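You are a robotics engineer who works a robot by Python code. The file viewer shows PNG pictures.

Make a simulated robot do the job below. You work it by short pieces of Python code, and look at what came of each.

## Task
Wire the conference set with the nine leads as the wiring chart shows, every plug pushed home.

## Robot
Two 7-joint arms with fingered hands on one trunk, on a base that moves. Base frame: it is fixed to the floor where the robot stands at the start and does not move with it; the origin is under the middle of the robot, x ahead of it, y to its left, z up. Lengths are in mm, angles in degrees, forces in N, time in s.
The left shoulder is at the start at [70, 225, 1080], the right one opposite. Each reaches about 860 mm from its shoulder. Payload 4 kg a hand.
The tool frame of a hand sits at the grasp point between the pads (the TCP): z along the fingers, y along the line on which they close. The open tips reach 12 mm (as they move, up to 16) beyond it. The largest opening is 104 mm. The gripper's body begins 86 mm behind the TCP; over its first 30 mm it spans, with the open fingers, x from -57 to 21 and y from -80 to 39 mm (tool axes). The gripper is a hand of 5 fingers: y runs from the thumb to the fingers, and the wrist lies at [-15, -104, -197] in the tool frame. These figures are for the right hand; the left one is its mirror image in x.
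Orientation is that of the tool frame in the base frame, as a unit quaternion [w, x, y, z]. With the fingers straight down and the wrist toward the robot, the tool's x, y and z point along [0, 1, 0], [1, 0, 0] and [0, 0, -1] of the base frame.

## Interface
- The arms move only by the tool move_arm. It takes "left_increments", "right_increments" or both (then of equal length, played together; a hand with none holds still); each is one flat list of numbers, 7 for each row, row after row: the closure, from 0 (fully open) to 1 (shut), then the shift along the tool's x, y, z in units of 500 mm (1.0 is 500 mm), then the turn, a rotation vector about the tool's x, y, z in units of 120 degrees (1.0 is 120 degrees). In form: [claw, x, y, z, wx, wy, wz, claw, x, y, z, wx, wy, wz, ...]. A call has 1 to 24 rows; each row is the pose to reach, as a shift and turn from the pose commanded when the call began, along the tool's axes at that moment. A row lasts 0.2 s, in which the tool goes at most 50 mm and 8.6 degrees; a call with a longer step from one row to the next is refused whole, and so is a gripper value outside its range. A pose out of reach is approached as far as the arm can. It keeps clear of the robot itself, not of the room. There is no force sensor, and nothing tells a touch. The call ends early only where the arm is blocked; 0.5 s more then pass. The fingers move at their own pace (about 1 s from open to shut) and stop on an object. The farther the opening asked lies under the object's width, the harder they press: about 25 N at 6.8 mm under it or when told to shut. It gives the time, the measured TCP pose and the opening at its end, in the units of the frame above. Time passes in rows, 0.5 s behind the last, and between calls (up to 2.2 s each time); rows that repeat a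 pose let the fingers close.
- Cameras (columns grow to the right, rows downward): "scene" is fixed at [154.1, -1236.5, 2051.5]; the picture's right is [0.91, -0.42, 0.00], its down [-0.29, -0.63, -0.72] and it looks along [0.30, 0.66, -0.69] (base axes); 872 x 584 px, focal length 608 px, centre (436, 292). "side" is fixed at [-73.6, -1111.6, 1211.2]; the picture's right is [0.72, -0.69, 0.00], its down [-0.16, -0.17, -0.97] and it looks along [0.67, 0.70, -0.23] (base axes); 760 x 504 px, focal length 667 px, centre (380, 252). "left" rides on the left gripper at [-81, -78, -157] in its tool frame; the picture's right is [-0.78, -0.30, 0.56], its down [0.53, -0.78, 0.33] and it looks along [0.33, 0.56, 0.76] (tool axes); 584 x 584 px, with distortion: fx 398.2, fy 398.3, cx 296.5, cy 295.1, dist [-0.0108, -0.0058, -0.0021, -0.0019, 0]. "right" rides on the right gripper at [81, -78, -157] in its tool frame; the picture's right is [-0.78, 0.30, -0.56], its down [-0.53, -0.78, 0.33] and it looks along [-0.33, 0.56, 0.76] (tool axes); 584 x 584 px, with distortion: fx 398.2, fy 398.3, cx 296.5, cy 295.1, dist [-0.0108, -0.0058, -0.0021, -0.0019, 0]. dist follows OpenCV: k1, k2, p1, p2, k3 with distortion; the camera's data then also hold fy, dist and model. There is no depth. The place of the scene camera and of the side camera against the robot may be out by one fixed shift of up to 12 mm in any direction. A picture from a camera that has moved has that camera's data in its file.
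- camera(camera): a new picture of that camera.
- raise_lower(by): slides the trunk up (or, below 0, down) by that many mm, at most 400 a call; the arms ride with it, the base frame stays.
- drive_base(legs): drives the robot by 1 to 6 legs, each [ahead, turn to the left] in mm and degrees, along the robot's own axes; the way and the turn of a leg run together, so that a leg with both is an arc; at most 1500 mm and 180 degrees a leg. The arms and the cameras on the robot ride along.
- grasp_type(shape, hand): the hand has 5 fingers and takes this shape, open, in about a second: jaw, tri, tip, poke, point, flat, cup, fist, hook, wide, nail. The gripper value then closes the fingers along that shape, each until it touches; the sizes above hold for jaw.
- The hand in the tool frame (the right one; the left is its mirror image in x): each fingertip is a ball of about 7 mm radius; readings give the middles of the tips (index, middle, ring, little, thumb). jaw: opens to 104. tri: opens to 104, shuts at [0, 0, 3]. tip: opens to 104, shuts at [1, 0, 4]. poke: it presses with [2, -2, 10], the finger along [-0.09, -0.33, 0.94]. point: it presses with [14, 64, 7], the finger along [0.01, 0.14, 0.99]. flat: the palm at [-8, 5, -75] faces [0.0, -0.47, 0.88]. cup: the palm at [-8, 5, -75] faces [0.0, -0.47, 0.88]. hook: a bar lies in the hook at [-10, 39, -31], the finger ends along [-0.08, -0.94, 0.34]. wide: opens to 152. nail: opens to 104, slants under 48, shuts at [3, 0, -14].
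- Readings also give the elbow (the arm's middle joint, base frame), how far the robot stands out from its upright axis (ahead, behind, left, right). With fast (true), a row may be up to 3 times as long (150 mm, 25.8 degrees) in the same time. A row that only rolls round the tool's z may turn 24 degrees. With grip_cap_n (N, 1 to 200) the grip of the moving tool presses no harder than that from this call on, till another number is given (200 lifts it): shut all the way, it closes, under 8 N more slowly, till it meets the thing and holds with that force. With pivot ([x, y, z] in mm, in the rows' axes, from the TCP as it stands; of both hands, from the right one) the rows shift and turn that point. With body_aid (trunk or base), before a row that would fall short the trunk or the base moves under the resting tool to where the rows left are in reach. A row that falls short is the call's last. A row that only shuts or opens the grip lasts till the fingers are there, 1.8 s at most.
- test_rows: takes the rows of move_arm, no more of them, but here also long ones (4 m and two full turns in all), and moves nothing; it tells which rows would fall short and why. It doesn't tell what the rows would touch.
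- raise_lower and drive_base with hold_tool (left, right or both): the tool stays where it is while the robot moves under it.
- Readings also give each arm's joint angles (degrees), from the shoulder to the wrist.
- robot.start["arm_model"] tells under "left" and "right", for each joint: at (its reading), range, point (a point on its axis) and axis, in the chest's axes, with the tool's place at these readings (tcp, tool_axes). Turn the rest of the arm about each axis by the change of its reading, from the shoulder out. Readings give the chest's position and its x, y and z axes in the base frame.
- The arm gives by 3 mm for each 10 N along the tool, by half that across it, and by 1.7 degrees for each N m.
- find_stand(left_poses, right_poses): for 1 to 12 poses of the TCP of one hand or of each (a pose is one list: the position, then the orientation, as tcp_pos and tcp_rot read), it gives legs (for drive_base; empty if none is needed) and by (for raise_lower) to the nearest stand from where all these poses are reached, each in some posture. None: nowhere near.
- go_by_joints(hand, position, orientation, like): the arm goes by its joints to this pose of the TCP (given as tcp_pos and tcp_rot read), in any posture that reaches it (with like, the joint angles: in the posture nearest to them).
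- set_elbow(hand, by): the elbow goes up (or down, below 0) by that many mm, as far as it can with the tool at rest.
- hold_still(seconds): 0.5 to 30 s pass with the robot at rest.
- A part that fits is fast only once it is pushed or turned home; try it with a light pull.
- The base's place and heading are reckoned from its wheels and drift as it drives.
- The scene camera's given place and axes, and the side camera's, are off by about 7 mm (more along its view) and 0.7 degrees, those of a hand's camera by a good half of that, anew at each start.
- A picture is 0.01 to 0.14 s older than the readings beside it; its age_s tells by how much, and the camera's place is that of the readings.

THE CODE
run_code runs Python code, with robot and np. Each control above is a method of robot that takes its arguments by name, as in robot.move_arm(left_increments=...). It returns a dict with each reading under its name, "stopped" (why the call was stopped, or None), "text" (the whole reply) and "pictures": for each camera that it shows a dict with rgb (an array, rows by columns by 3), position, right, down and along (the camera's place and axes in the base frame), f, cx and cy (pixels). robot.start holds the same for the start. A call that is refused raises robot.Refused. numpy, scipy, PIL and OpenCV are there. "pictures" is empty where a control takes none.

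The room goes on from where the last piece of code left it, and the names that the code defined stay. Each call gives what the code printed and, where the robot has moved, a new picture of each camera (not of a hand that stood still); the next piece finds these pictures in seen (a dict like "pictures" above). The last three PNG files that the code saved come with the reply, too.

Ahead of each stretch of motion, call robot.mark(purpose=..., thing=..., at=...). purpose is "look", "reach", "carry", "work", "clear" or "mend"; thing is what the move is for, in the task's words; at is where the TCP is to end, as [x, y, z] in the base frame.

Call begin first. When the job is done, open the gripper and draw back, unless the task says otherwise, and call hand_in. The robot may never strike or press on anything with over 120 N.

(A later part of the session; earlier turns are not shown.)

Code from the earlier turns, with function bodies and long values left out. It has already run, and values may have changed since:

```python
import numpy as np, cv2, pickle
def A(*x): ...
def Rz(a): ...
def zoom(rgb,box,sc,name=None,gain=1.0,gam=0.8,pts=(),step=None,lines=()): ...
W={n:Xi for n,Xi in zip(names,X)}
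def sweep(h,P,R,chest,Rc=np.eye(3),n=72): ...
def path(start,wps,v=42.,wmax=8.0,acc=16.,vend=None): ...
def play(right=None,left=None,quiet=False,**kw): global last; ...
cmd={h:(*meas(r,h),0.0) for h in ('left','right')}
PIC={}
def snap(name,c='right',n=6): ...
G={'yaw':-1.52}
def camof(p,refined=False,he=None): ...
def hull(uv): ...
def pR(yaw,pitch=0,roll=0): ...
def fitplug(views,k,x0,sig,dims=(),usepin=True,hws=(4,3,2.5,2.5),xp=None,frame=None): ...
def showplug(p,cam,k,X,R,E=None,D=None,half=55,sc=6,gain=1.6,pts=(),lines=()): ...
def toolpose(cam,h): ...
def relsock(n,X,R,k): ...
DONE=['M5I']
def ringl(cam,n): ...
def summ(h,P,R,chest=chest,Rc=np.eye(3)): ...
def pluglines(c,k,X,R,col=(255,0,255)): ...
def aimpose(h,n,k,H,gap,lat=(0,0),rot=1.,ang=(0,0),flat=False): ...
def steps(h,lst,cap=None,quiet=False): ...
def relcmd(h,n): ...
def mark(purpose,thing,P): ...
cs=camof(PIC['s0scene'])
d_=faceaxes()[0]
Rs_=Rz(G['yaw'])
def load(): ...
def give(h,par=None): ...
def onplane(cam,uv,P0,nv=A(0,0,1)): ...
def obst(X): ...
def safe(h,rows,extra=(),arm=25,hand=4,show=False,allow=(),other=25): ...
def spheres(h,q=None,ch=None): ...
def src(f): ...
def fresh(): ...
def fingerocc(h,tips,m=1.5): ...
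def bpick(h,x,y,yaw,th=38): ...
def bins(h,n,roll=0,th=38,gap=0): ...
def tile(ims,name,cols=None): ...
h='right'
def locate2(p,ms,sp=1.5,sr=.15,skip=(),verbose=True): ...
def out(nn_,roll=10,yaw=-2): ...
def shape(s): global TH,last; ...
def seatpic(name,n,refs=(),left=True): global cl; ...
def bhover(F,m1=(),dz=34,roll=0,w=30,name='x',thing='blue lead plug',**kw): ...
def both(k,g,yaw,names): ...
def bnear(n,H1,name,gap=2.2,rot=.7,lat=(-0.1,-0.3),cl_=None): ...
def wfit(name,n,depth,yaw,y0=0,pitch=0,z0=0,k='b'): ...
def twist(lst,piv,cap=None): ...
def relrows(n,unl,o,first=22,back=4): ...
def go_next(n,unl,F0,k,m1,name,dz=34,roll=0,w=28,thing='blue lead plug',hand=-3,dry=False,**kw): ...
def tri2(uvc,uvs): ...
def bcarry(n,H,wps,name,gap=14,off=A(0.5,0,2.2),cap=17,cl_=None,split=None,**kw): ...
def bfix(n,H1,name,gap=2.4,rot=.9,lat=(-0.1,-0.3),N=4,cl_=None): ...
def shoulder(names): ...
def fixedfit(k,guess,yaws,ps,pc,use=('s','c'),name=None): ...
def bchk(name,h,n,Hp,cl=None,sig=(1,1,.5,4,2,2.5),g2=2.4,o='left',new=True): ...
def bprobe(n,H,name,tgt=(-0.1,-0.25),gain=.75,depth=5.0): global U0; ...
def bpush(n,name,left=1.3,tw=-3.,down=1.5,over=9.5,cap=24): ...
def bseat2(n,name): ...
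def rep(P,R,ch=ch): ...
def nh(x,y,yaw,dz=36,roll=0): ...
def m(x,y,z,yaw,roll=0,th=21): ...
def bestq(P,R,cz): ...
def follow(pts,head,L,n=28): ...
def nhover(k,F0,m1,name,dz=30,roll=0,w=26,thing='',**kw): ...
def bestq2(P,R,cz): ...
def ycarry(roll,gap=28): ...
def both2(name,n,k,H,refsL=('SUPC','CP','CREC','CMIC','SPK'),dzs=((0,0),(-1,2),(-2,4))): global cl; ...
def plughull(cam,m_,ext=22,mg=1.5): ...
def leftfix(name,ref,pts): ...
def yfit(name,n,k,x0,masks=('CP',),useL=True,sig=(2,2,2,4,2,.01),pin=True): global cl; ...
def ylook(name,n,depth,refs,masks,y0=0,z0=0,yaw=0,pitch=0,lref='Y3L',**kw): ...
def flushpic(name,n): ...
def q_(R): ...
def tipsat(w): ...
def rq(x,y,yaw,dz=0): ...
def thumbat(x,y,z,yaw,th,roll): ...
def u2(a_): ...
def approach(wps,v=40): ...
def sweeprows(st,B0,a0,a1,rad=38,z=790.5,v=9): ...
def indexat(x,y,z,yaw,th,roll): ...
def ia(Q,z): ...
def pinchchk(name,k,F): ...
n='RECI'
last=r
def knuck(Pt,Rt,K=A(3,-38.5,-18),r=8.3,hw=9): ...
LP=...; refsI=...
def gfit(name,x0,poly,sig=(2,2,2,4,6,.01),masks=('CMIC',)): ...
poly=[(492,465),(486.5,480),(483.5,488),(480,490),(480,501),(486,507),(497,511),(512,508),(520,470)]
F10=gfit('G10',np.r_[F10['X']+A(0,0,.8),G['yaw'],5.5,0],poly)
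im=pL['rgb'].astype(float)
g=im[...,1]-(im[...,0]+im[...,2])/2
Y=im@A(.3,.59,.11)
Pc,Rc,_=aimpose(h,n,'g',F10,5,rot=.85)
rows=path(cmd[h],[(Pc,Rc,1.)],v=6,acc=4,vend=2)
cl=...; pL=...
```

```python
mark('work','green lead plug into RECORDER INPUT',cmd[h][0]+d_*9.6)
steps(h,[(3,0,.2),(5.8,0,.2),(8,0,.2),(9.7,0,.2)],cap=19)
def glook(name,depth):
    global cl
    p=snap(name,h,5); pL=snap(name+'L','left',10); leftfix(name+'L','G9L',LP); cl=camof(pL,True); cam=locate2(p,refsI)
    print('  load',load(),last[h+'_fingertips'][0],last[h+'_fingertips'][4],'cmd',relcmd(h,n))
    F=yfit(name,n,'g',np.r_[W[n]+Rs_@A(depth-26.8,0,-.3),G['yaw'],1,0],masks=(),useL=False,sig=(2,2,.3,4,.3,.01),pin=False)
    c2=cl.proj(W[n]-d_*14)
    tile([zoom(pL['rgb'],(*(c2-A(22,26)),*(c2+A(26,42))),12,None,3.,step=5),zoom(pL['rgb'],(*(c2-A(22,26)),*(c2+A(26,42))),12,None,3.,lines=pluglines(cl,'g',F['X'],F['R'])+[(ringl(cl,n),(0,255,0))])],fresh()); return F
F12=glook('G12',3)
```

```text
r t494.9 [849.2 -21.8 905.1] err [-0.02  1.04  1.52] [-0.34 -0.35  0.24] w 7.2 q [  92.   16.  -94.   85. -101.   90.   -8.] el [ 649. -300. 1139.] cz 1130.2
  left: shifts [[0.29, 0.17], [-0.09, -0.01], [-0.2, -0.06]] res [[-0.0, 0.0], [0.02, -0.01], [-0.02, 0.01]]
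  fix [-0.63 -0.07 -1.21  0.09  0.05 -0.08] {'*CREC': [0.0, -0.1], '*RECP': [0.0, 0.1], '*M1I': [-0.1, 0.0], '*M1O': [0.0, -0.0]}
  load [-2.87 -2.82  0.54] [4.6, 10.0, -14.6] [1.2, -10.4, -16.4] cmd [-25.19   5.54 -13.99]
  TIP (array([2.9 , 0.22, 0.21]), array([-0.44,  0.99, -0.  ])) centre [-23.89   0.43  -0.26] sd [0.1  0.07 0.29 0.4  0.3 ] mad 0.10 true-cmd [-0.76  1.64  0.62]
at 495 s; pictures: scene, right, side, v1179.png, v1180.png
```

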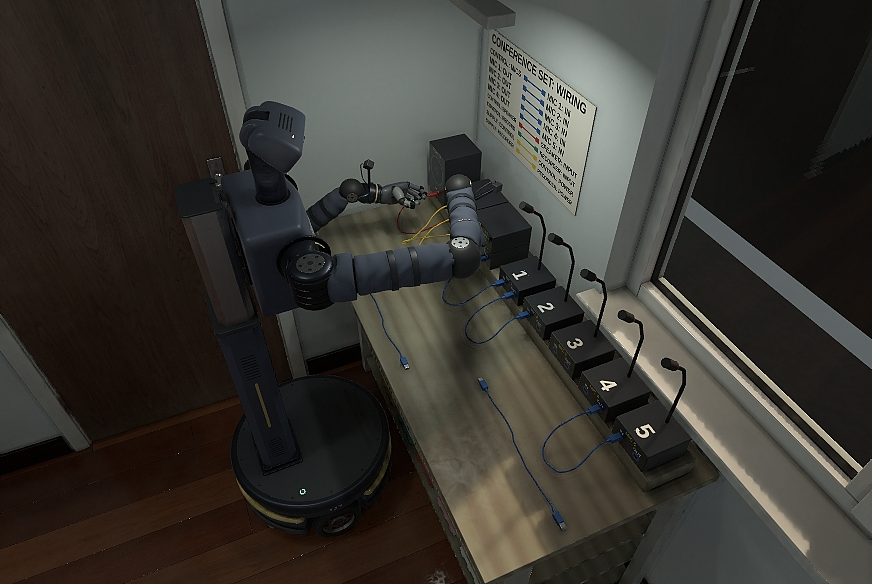

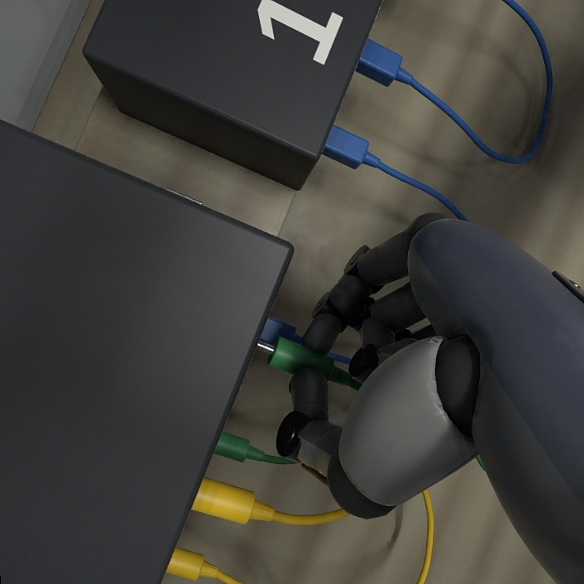

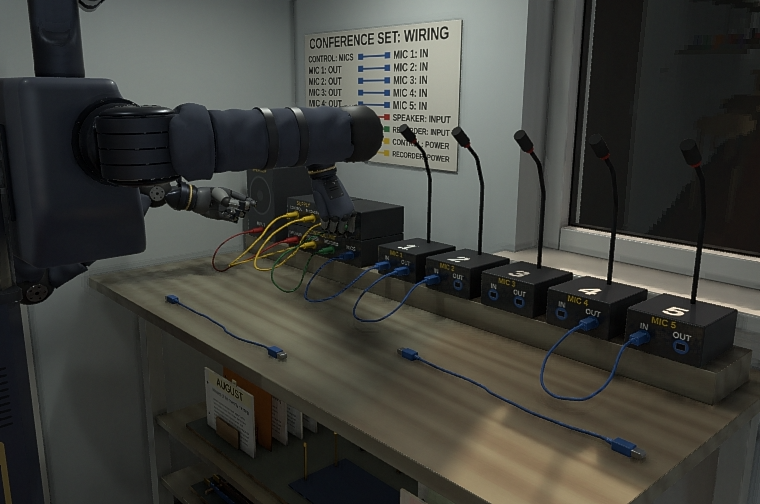

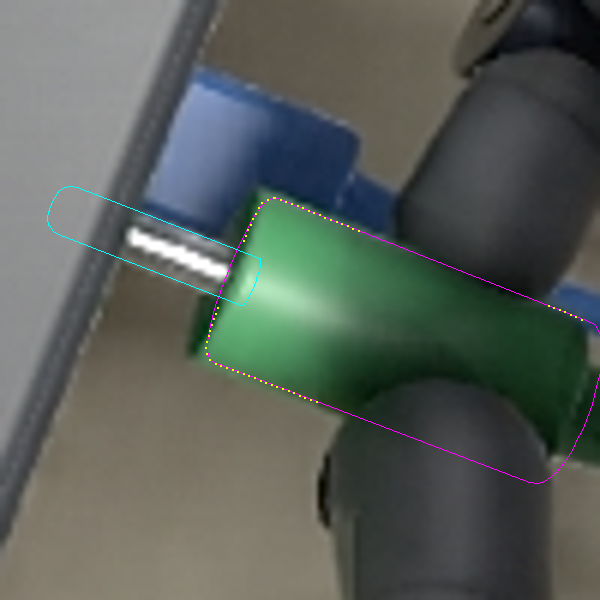

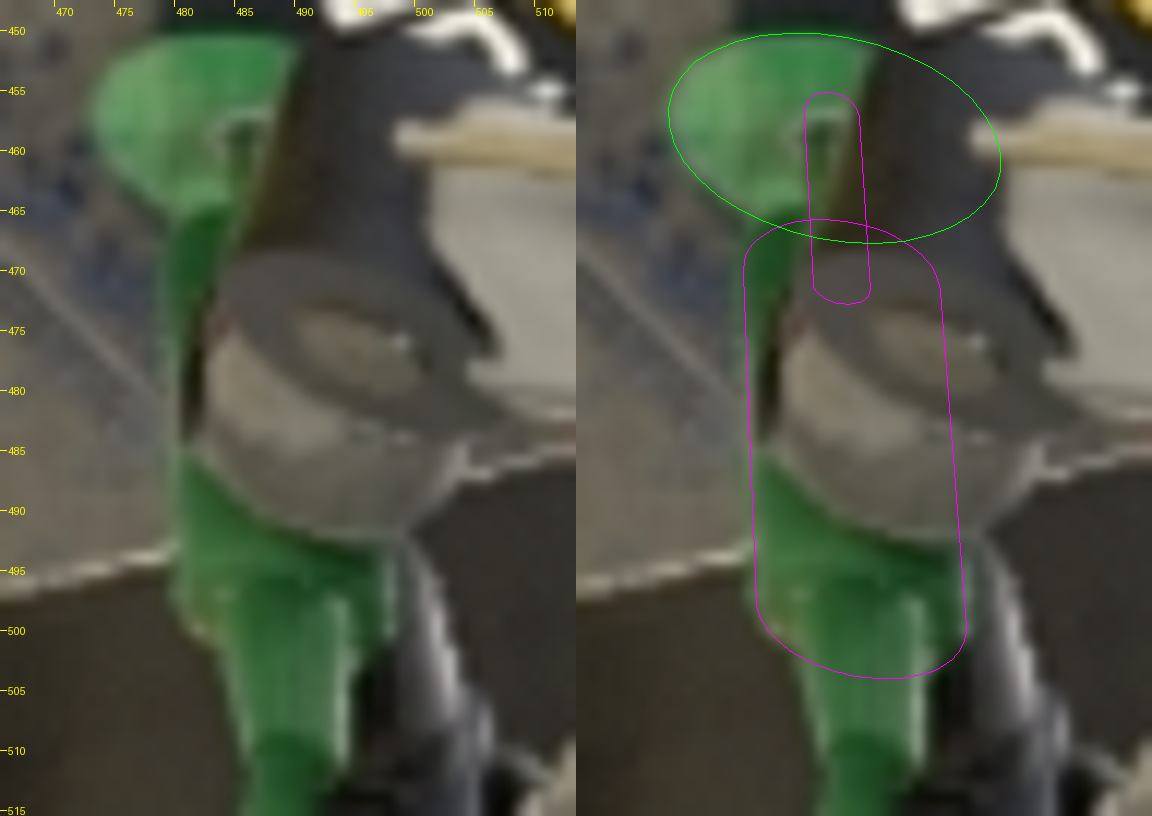

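```python
print(give(h)[:2])
mark('work','green lead plug into RECORDER INPUT',cmd[h][0]+d_*15.5)
steps(h,[(2.5,-.5,.2),(5.5,-.7,.2),(8.5,-.9,.2),(11.3,-1.2,.1),(13.6,-1.5,0),(15.5,-1.9,-.1)],cap=22)
p=snap('G13',h,5); pL=snap('G13L','left',8); leftfix('G13L','G9L',LP); cam=locate2(p,['RECP','M1I','M1O']); Pt,Rt=toolpose(cam,h); print('true-cmd',Rs_.T@(Pt-cmd[h][0]),'cmd',relcmd(h,n),load(),last[h+'_fingertips'][0],last[h+'_fingertips'][4])
flushpic('G13',n)
```

```text
(array([-1.  ,  0.23, -0.07]), np.float64(0.26677083689438846))
r t496.3 [861.1 -23.  904.2] err [-3.56  2.18  0.72] [-0.35 -0.27  0.38] w 6.9 q [  92.   16.  -94.   82. -101.   90.  -10.] el [ 651. -295. 1137.] cz 1130.2
  left: shifts [[1.14, 0.52], [-0.13, 0.06], [-0.54, -0.1]] res [[-0.01, 0.0], [0.04, -0.04], [-0.04, 0.04]]
  fix [-0.4  -0.34 -1.13  0.04  0.03 -0.12] {'*RECP': [0.0, 0.0], '*M1I': [-0.1, 0.1], '*M1O': [0.0, -0.1]}
true-cmd [-5.22  2.85  0.91] cmd [ -9.69   3.64 -14.09] [-5.16 -9.12  0.54] [4.6, 10.0, -14.6] [0.2, -10.9, -16.3]
at 496 s; pictures: scene, right, side, v1181.png
```

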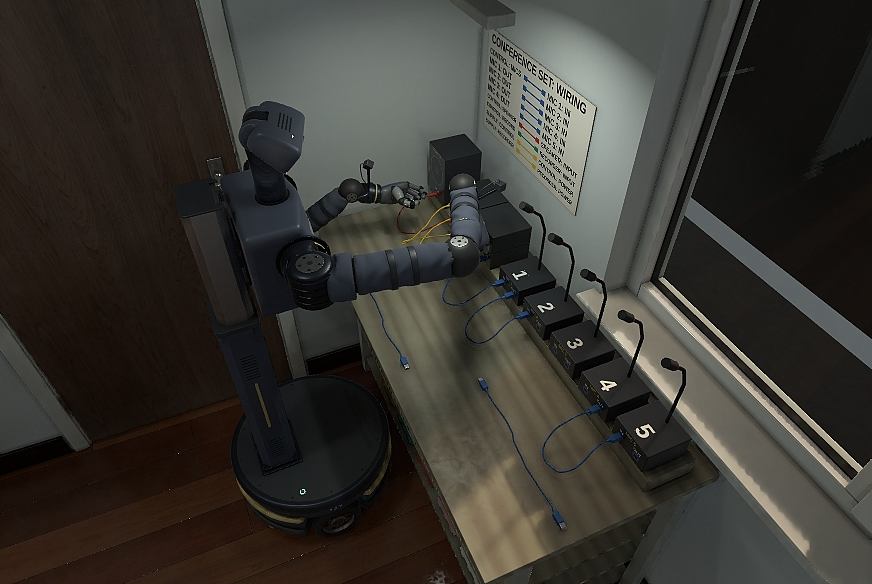

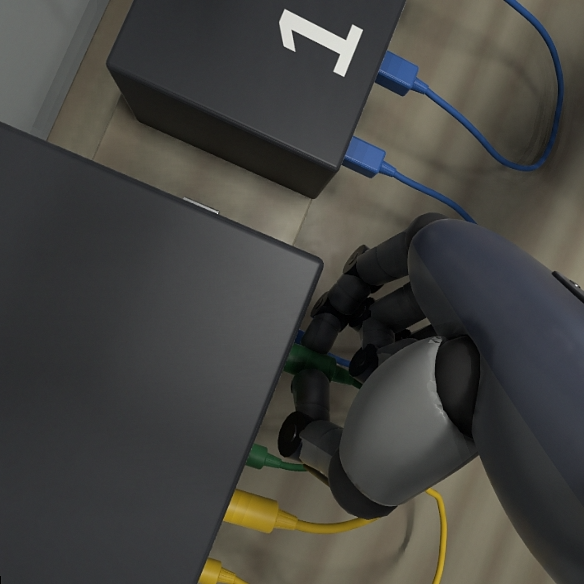

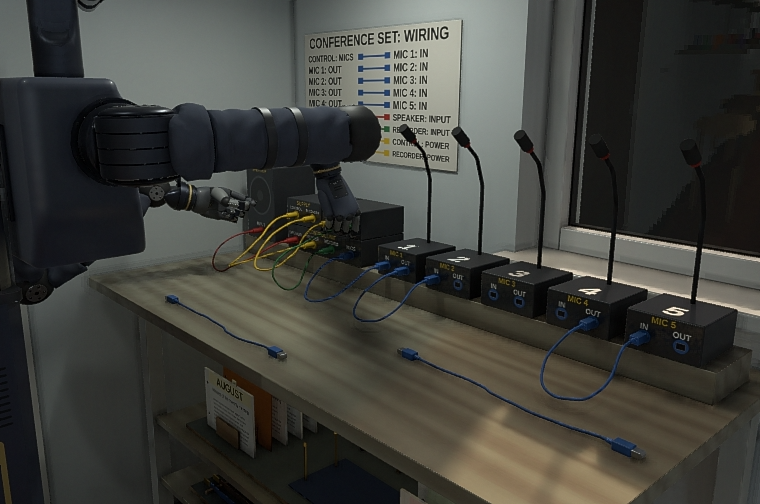

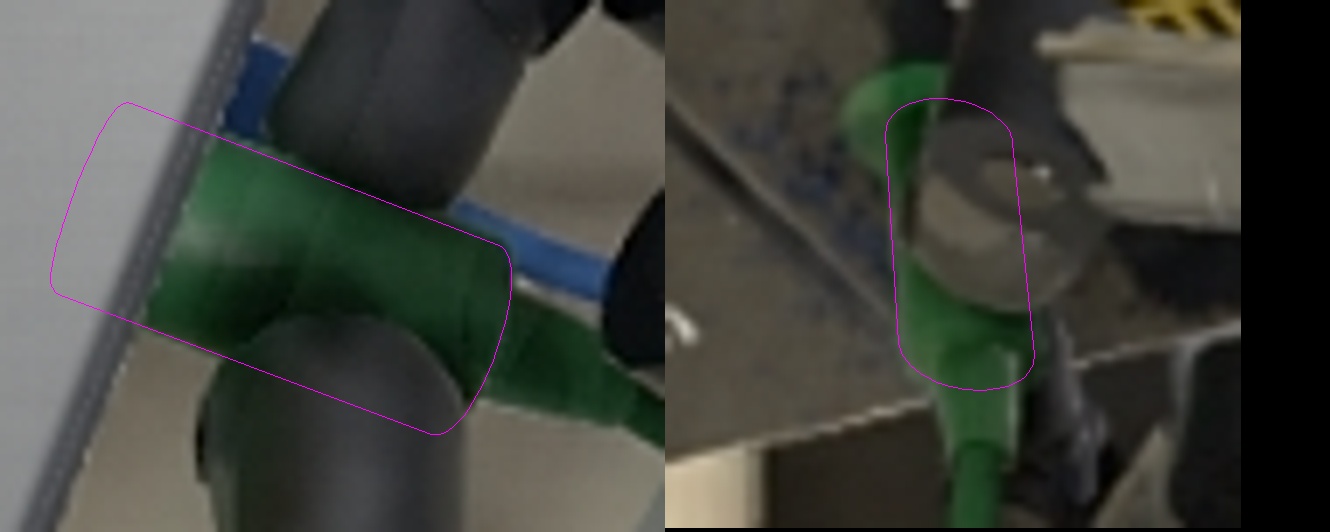

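```python
steps(h,[(1.2,-.4,0),(2.2,-.8,0)],cap=24)
p=snap('G14',h,5); pL=snap('G14L','left',8); leftfix('G14L','G9L',LP); cam=locate2(p,['RECP','M1I','M1O']); Pt,Rt=toolpose(cam,h); print('true-cmd',Rs_.T@(Pt-cmd[h][0]),'cmd',relcmd(h,n),load(),last[h+'_fingertips'][0],last[h+'_fingertips'][4])
flushpic('G14',n)
```

```text
r t496.9 [861.4 -22.9 904.2] err [-5.44  3.14  0.72] [-0.23 -0.17  0.43] w 6.9 q [  92.   16.  -94.   81. -101.   90.  -11.] el [ 652. -294. 1138.] cz 1131.6
  left: shifts [[1.1, 0.55], [-0.59, -0.06], [-0.92, -0.3]] res [[0.0, -0.0], [-0.02, -0.01], [0.01, 0.02]]
  fix [-0.42 -0.25 -1.04  0.03  0.03 -0.14] {'*RECP': [0.0, 0.0], '*M1I': [-0.0, 0.1], '*M1O': [-0.0, -0.1]}
true-cmd [-7.18  3.81  0.92] cmd [ -7.49   2.84 -14.09] [ -4.59 -12.56   0.54] [4.6, 10.0, -14.6] [0.2, -10.9, -16.3]
at 497 s; pictures: scene, side, v1182.png
```

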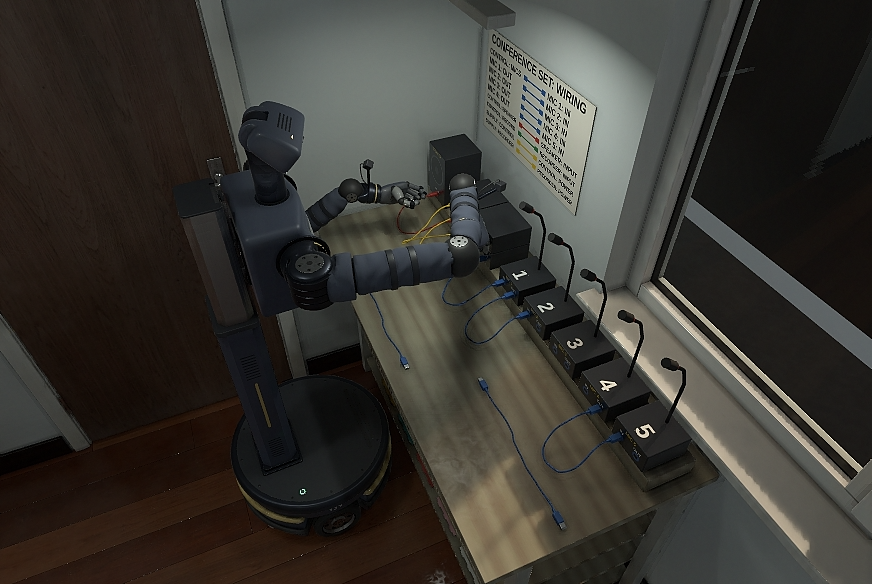

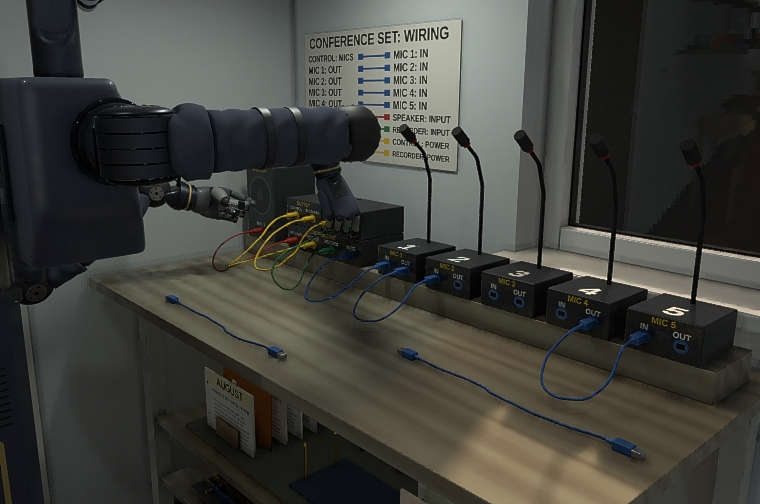

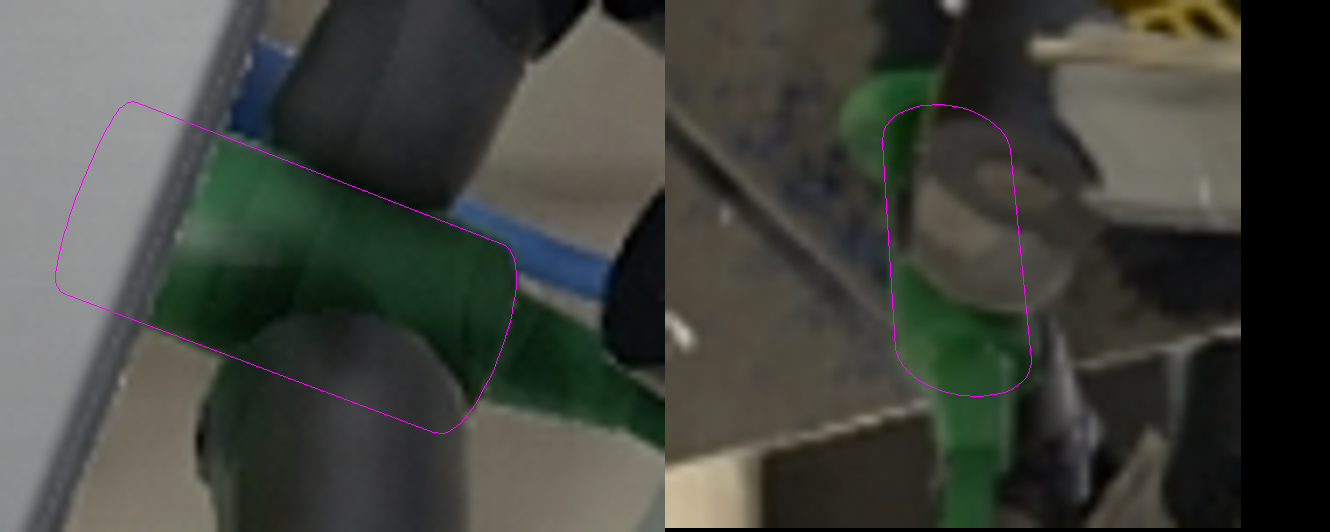

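```python
DONE.append('RECI')
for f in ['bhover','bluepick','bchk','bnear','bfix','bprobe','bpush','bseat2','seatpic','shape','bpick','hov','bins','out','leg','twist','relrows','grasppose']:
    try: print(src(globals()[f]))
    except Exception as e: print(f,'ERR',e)
```

```text
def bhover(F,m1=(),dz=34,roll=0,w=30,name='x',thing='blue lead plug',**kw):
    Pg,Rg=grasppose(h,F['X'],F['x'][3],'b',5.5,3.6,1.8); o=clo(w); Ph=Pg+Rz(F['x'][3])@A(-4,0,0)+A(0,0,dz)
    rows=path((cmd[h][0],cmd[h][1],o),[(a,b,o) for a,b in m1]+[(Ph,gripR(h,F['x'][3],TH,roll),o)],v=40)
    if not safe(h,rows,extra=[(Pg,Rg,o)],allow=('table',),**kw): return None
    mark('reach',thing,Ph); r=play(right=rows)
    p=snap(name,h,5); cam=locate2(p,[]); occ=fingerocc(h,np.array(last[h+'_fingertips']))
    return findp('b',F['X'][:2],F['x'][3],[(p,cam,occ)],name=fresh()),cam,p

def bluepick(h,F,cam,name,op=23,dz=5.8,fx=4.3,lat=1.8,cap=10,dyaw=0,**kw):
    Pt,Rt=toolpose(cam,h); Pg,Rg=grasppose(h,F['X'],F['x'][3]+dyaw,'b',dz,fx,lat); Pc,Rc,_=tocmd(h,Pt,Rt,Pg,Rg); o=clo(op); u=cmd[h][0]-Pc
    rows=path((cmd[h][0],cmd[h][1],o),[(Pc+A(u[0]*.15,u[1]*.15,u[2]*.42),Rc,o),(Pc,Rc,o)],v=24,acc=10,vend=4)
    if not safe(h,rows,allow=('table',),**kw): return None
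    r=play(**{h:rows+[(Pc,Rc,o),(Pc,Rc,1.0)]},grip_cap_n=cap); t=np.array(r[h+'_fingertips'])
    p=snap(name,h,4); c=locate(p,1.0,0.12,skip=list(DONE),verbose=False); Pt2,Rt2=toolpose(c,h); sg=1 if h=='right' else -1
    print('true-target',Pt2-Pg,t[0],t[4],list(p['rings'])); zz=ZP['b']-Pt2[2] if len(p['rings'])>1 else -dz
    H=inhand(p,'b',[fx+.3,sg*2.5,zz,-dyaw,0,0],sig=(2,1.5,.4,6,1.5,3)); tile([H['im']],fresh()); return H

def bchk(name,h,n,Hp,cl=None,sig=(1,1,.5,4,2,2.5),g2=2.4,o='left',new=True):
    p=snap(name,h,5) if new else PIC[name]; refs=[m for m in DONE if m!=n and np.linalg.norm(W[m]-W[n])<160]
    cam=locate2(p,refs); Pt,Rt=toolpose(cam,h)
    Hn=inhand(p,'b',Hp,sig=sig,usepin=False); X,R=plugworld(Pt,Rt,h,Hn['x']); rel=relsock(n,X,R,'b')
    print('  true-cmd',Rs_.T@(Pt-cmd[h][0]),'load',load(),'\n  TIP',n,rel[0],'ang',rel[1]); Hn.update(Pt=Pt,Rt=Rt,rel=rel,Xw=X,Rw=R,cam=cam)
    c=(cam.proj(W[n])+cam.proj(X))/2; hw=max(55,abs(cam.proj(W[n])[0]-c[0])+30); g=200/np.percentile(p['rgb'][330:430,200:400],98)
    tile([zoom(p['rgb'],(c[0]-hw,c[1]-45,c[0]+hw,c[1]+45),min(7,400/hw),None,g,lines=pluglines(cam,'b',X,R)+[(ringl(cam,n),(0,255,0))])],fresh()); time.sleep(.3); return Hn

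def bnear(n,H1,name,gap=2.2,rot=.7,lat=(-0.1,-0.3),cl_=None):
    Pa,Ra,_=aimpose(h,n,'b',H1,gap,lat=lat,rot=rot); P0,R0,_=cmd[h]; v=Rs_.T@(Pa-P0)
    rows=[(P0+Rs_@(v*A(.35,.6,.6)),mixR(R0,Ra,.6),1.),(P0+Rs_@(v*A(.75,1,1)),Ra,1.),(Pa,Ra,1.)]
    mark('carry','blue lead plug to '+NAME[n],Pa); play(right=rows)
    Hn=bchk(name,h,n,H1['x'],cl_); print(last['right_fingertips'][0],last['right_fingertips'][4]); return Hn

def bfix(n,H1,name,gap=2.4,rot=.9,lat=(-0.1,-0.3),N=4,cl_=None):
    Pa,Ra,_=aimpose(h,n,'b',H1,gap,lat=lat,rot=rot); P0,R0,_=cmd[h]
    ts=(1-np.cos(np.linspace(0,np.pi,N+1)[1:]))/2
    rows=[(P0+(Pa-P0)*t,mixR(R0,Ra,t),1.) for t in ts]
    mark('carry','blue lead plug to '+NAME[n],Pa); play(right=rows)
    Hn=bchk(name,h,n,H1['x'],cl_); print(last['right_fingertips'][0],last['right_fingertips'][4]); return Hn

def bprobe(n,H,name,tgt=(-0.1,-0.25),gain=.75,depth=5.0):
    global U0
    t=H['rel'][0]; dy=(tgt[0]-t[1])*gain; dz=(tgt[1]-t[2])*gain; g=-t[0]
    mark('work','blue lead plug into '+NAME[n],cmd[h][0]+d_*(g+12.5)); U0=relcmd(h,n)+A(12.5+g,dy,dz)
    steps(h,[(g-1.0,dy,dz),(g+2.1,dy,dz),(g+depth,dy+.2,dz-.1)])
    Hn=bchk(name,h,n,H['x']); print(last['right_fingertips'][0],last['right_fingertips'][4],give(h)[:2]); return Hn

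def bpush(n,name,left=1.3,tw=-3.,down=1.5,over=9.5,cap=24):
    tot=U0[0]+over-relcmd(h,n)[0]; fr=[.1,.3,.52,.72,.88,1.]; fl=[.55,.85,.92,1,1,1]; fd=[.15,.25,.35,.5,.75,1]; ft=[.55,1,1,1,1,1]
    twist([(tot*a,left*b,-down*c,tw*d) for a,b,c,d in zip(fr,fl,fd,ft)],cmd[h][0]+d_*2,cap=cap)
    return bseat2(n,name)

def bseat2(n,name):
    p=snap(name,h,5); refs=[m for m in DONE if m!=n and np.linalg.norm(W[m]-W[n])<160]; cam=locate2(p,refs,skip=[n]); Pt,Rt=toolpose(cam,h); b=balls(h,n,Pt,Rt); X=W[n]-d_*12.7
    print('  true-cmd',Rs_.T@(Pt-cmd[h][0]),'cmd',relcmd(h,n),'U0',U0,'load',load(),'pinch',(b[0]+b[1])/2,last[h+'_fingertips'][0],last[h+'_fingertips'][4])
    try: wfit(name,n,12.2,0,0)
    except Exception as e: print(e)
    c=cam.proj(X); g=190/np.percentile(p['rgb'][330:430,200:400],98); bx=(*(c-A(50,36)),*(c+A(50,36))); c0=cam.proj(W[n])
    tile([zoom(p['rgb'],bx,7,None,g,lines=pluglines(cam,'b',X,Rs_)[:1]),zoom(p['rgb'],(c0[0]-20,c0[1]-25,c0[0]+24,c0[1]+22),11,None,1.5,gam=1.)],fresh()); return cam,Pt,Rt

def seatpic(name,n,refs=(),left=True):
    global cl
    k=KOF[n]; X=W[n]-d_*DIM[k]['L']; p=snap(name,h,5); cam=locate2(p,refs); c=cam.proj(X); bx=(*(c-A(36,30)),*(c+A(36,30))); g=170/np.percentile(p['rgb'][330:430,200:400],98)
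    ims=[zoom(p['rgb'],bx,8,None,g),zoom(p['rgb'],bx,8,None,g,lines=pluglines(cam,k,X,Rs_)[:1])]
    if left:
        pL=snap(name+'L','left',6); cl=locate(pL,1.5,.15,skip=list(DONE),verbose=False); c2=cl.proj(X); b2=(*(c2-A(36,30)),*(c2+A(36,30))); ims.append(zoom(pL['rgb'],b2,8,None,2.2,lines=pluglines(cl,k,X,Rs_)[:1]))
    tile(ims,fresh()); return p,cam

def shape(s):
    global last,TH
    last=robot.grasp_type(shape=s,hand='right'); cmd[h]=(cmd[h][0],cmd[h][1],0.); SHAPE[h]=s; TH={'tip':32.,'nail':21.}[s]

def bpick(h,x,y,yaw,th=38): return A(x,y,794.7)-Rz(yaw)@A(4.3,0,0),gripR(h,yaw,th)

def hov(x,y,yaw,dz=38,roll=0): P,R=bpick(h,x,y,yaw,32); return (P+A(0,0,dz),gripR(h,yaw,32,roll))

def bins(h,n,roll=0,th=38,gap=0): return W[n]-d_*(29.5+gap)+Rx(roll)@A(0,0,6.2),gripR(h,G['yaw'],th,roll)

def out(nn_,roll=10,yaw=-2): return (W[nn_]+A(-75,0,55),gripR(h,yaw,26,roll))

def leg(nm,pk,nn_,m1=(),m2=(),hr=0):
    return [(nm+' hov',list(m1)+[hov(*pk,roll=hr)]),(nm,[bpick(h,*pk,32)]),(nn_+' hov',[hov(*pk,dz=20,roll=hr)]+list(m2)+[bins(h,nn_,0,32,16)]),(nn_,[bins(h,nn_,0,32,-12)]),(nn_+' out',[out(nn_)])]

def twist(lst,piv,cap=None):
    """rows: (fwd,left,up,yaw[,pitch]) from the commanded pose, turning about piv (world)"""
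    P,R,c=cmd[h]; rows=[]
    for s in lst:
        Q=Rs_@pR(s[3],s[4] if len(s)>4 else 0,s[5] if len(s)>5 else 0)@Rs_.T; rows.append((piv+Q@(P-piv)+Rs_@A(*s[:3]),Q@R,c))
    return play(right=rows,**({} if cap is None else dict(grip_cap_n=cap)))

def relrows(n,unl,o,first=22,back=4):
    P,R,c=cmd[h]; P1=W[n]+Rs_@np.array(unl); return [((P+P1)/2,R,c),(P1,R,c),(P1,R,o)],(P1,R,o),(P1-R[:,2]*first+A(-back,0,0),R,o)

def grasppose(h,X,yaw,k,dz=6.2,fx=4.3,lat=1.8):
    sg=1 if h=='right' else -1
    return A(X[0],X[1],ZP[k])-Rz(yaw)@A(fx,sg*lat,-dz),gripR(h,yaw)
at 497 s; pictures: none, as the robot has not moved
```

```python
ps=snap('Hs','side',8); pc=snap('Hc','scene',8)
FB={}
for nm,g_,yaws in (('B5a',(671,-409),(80,90)),('B5b',(645,-790),(-80,-95)),('B4b',(515,-250),(-88,-96)),('B4a',(526,131),(80,95,105))):
    print(nm); FB[nm]=fixedfit('b',g_,yaws,ps,pc,use=('s','c') if nm!='B4a' else ('s',))
for uv in ((503,418),(515,441),(526,470),(537,490),(549,507),(492,398),(384,325),(393,343)): print(uv,np.round(onplane(cs,uv,785)))
```

```text
B5a
   [ 671.3 -408.8  788.5   84.1] mad 0.09
   [ 671.3 -408.6  788.5   85.2] mad 0.09
B5b
   [ 647.2 -789.7  788.4  -92.3] mad 0.10
   [ 647.2 -789.9  788.4  -94.6] mad 0.10
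B4b
   [ 516.5 -250.8  788.5  -91.6] mad 0.08
   [ 516.4 -250.8  788.5  -93.9] mad 0.09
B4a
   [529.5 133.3 788.5  85. ] mad 0.09
   [529.4 133.8 788.5  89. ] mad 0.11
   [528.3 135.4 788.5 102.2] mad 0.12
(503, 418) [ 668. -517.  785.]
(515, 441) [ 662. -586.  785.]
(526, 470) [ 646. -663.  785.]
(537, 490) [ 643. -715.  785.]
(549, 507) [ 645. -761.  785.]
(492, 398) [ 673. -453.  785.]
(384, 325) [ 518. -103.  785.]
(393, 343) [ 516. -177.  785.]
at 497 s; pictures: v1184.png, v1185.png, v1186.png
```

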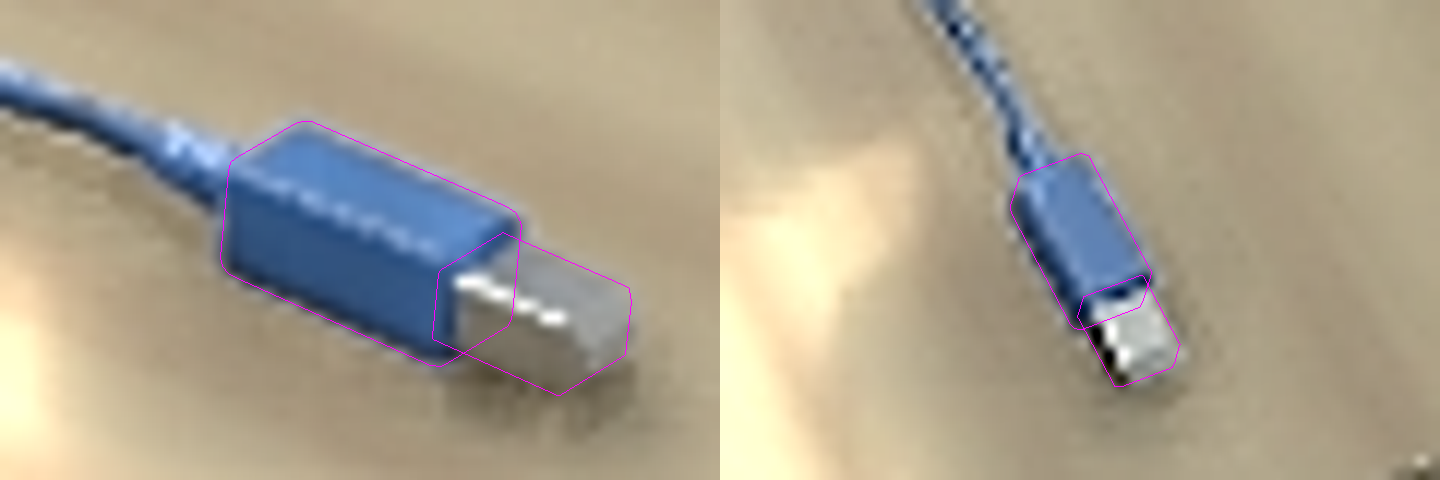

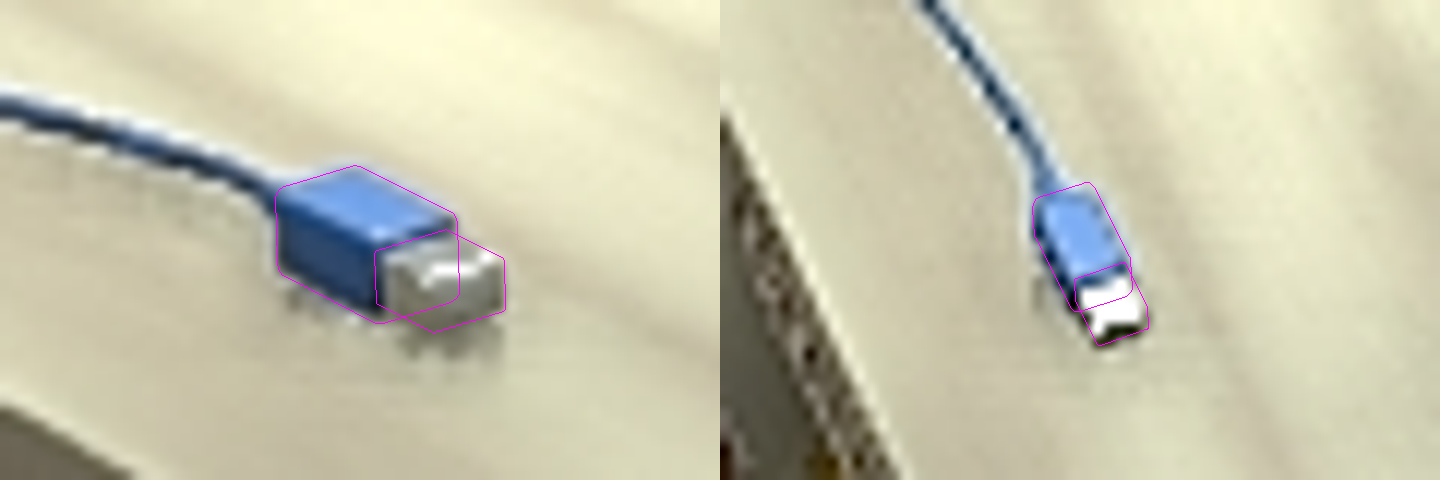

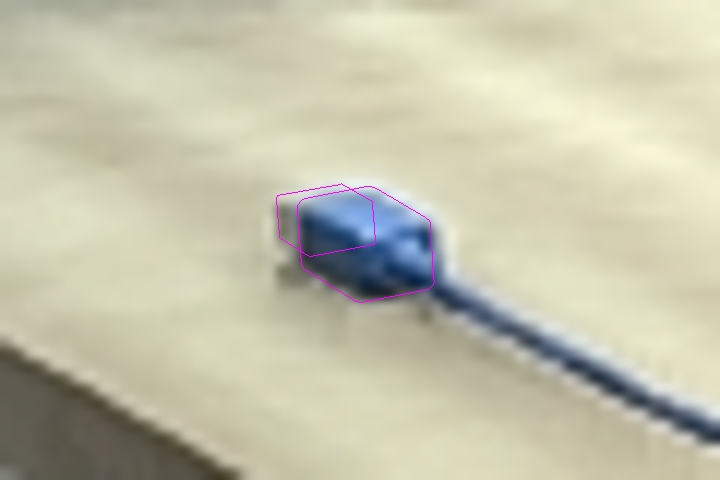

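```python
ch=A(258.6,1,1130)
poses=dict(B5a=bpick(h,671.3,-408.7,85,32),M3O=bins(h,'M3O',0,32,-12),B5b=bpick(h,647,-790,-93,32),M4I=bins(h,'M4I',0,32,-12),B4b=bpick(h,516.5,-251,-92,32),M3I=bins(h,'M3I',0,32,-12),B4a=bpick(h,527,131,90,32),M2O=bins(h,'M2O',0,32,-12))
for chz in (1080,1130,1200,1270):
    print('chest',chz)
    for k_,(P_,R_) in poses.items(): print('   %-4s'%k_,summ(h,P_,R_,A(258.6,1,chz)))
for k_ in ('M2O','M3I','M3O','M4I','B5a','B4b'):
    print(k_)
    for s in sweep(h,*poses[k_],ch):
        if s[1][1]<90 and s[3]>4 and s[0]%30==0: print('   ',s[0],np.round(s[1]),np.round(s[2]),round(s[3]))
```

```text
chest 1080
   B5a  pos -175..-100 145..145 | neg -175..-100 0..90 145..145
   M3O  pos -140..-130 -45..5 65..115 | neg -140..-125 -45..115
   B5b  pos -135..25 70..145 | neg -110..145
   M4I  pos -145..-125 -85..-5 60..110 | neg -150..110
   B4b  pos 90..130 | neg 90..130
   M3I  pos -35..10 70..120 | neg -35..120
   B4a  pos -40..5 95..125 | neg -40..105
   M2O  pos -25..20 70..125 | neg -25..20 70..110
chest 1130
   B5a  pos -155..-95 -5..5 | neg -155..-95 -5..100
   M3O  pos -130..-125 -45..5 75..120 | neg -140..-125 -45..120
   B5b  
   M4I  pos -140..-120 -85..-5 70..115 | neg -145..115
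   B4b  pos 90..130 | neg 90..130
   M3I  pos -35..15 75..120 | neg -35..120
   B4a  pos -50..10 115..120 | neg -50..100
   M2O  pos -25..20 75..125 | neg -25..105
chest 1200
   B5a  pos -135..-80 -30..30 105..125 | neg -135..-80 -30..120
   M3O  pos -120..-120 -45..10 85..125 | neg -135..-120 -45..120
   B5b  
   M4I  pos -130..-110 -80..-5 80..125 | neg -140..125
   B4b  pos 85..125 | neg 85..125
   M3I  pos -35..15 85..125 | neg -135..-135 -35..115
   B4a  pos -55..25 | neg -55..100
   M2O  pos -25..25 85..130 | neg -25..100
chest 1270
   B5a  pos -120..-85 -35..145 | neg -120..115 130..145
   M3O  pos -135..-135 -110..-110 -50..15 100..130 | neg -135..-110 -50..115
   B5b  
   M4I  pos -115..-105 -80..0 95..135 | neg -135..130
   B4b  pos 80..125 | neg 80..125
   M3I  pos -130..-130 -35..20 95..130 | neg -130..-130 -35..110
   B4a  pos -45..40 | neg -60..95
   M2O  pos -25..30 90..130 | neg -25..95
M2O
    0.0 [ 24.   1.   2. 105. -37. -96.  85.] [ 483. -229.  838.] 19
    0.0 [ 24.   1.   2. 105. 143.  96. -95.] [ 483. -229.  838.] 19
    30.0 [  28.   24.  -18.  105.  -15. -107.  107.] [ 487. -350.  869.] 8
    60.0 [  42.   43.  -46.  105.   10. -108.  133.] [ 507. -440.  955.] 7
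    90.0 [ 74.  52. -89. 105.  33. -99. 156.] [ 537. -473. 1071.] 16
    90.0 [  74.   52.  -89.  105. -147.   99.  -24.] [ 537. -473. 1071.] 16
    120.0 [ 107.   44. -133.  105. -129.   82.   -6.] [ 570. -442. 1188.] 14
M3I
    -30.0 [ 34. -15.  33. 103. -46. -75.  59.] [ 521. -148.  872.] 8
    -30.0 [  34.  -15.   33.  103.  134.   75. -121.] [ 521. -148.  872.] 8
    0.0 [ 25.   6.  12. 103. -30. -90.  78.] [ 485. -262.  841.] 25
    0.0 [  25.    6.   12.  103.  150.   90. -102.] [ 485. -262.  841.] 14
    30.0 [ 24.  29.  -7. 103. -10. -99. 101.] [ 465. -379.  872.] 16
    60.0 [ 34.  50. -33. 103.  12. -98. 125.] [ 466. -469.  956.] 17
    90.0 [ 69.  63. -82. 103.  31. -90. 148.] [ 488. -508. 1072.] 24
    90.0 [  69.   63.  -82.  103. -149.   90.  -32.] [ 488. -508. 1072.] 15
    120.0 [ 110.   54. -138.  103.   46.  -74.  166.] [ 525. -484. 1187.] 6
    120.0 [ 110.   54. -138.  103. -134.   74.  -14.] [ 525. -484. 1187.] 9
M3O
    -30.0 [ 37. -10.  39. 100. -41. -74.  54.] [ 537. -180.  878.] 13
    -30.0 [  37.  -10.   39.  100.  139.   74. -126.] [ 537. -180.  878.] 13
    0.0 [ 26.  10.  19. 100. -25. -86.  74.] [ 489. -285.  848.] 29
    0.0 [  26.   10.   19.  100.  155.   86. -106.] [ 489. -285.  848.] 9
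    30.0 [ 22.  31.  -0. 100.  -7. -93.  96.] [ 454. -396.  878.] 22
    60.0 [ 29.  53. -25. 100.  13. -92. 120.] [ 444. -483.  960.] 23
    90.0 [ 64.  68. -77. 100.  31. -83. 141.] [ 459. -522. 1072.] 31
    90.0 [  64.   68.  -77.  100. -149.   83.  -39.] [ 459. -522. 1072.] 15
    120.0 [ 113.   60. -141.  100.   45.  -68.  161.] [ 497. -503. 1184.] 6
    120.0 [ 113.   60. -141.  100. -135.   68.  -19.] [ 497. -503. 1184.] 6
M4I
    -120.0 [100.  -7. 122.  91. -51. -21. -17.] [ 655. -203. 1176.] 16
    -120.0 [100.  -7. 122.  91. 129.  21. 163.] [ 655. -203. 1176.] 9
    -90.0 [ 80. -14.  97.  91. -54. -39.   9.] [ 649. -165. 1072.] 9
    -60.0 [ 59. -11.  70.  91. -46. -56.  29.] [ 613. -177.  968.] 12
    -60.0 [  59.  -11.   70.   91.  134.   56. -151.] [ 613. -177.  968.] 12
    -30.0 [ 41.  -0.  47.  91. -34. -70.  47.] [ 557. -236.  892.] 23
    -30.0 [  41.   -0.   47.   91.  146.   70. -133.] [ 557. -236.  892.] 18
    0.0 [ 29.  16.  27.  91. -19. -80.  67.] [ 497. -324.  864.] 35
    30.0 [ 22.  36.   8.  91.  -1. -84.  89.] [ 448. -419.  892.] 31
    60.0 [ 24.  57. -16.  91.  16. -81. 111.] [ 423. -496.  968.] 34
    90.0 [ 56.  73. -67.  91.  32. -72. 132.] [ 429. -533. 1072.] 40
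    90.0 [  56.   73.  -67.   91. -148.   72.  -48.] [ 429. -533. 1072.] 16
B5a
    -150.0 [ 113.   26.  141.  107.  -76.  -71. -118.] [ 603. -380. 1227.] 6
    -150.0 [113.  26. 141. 107. 104.  71.  62.] [ 603. -380. 1227.] 6
    -120.0 [  95.   10.  127.  107.  -60.  -94. -109.] [ 651. -295. 1146.] 20
    -120.0 [ 95.  10. 127. 107. 120.  94.  71.] [ 651. -295. 1146.] 20
    0.0 [   8.   11.   52.  107.   49. -105.  -16.] [ 388. -301.  814.] 10
    0.0 [   8.   11.   52.  107. -131.  105.  164.] [ 388. -301.  814.] 8
    30.0 [ -9.  27.  38. 107.  67. -84.  -3.] [ 299. -386.  844.] 31
    60.0 [-25.  47.  29. 107.  82. -60.   3.] [ 251. -471.  925.] 37
    90.0 [-46.  68.  28. 107. 100. -36.   3.] [ 257. -532. 1035.] 20
B4b
    90.0 [  69.   42. -101.  120.   99. -108.  -83.] [ 569. -428. 1033.] 7
    90.0 [  69.   42. -101.  120.  -81.  108.   97.] [ 569. -428. 1033.] 7
    120.0 [  96.   30. -134.  120.  113.  -83.  -90.] [ 622. -375. 1149.] 13
    120.0 [  96.   30. -134.  120.  -67.   83.   90.] [ 622. -375. 1149.] 13
at 497 s; pictures: none, as the robot has not moved
```

```python
for chz in (1070,1090,1110,1130,1170,1200,1230,1270):
    So,ro=spheres('left',None,A(256.4,1.1,chz)); print(chz,{k_:round((v-ro).min()) for k_,v in obst(So).items() if (v-ro).min()<80})
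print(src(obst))
def posw(P_,R_,chz,lo=60,hi=145):
    S_=[s for s in sweep(h,P_,R_,A(258.6,1,chz)) if s[1][5]>0 and s[1][1]<90 and lo<=s[0]<=hi and s[3]>0]
    if not S_: return '   -   '
    s=max(S_,key=lambda s:s[3]); return '%3d/m%2d'%(s[0],s[3])
for chz in (1130,1180,1230,1270):
    print('chest',chz,[ (yaw,posw(*bpick(h,671,-409,yaw,32),chz)) for yaw in (60,75,85,100,115,130)])
for chz in (1090,1110,1130,1180):
    print('chest',chz,[ (y,posw(*bpick(h,650,y,-93,32),chz)) for y in (-790,-770,-750,-720,-690,-650)])
for chz in (1090,1130,1180,1230,1270): print(chz,[(k_,posw(*poses[k_],chz)) for k_ in ('M3O','M4I','M3I','M2O','B4b')])
```

```text
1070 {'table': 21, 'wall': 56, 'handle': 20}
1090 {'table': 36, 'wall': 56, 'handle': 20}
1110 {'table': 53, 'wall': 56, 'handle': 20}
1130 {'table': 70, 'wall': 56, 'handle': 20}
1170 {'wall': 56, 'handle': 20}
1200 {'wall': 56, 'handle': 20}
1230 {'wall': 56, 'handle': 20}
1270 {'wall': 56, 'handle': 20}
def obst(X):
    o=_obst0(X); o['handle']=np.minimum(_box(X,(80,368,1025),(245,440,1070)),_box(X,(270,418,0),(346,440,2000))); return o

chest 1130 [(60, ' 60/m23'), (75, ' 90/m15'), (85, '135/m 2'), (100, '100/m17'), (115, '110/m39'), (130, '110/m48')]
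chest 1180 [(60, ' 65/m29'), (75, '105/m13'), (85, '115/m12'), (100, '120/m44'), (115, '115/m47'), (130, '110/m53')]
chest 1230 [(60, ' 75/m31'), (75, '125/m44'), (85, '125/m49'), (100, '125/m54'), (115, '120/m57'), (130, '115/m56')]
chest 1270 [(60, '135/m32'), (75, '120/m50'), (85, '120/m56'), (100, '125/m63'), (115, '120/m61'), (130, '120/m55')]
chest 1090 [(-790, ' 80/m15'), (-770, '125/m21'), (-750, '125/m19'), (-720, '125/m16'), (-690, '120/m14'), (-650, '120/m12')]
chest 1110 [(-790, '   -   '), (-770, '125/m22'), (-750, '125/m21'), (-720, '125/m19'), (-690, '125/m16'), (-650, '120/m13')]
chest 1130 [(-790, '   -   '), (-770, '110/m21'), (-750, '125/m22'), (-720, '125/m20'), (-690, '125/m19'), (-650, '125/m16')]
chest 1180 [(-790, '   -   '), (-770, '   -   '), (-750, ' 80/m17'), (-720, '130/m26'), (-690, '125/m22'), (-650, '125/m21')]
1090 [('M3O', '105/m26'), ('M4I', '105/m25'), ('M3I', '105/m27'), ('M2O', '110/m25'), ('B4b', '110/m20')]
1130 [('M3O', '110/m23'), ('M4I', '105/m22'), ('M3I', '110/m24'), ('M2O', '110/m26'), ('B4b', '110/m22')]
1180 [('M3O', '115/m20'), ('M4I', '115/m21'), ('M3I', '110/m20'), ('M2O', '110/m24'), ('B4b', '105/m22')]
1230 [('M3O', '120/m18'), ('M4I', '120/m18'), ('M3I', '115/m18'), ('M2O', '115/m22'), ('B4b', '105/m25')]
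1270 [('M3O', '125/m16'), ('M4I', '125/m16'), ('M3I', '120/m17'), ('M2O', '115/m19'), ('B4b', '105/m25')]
at 497 s; pictures: none, as the robot has not moved
```

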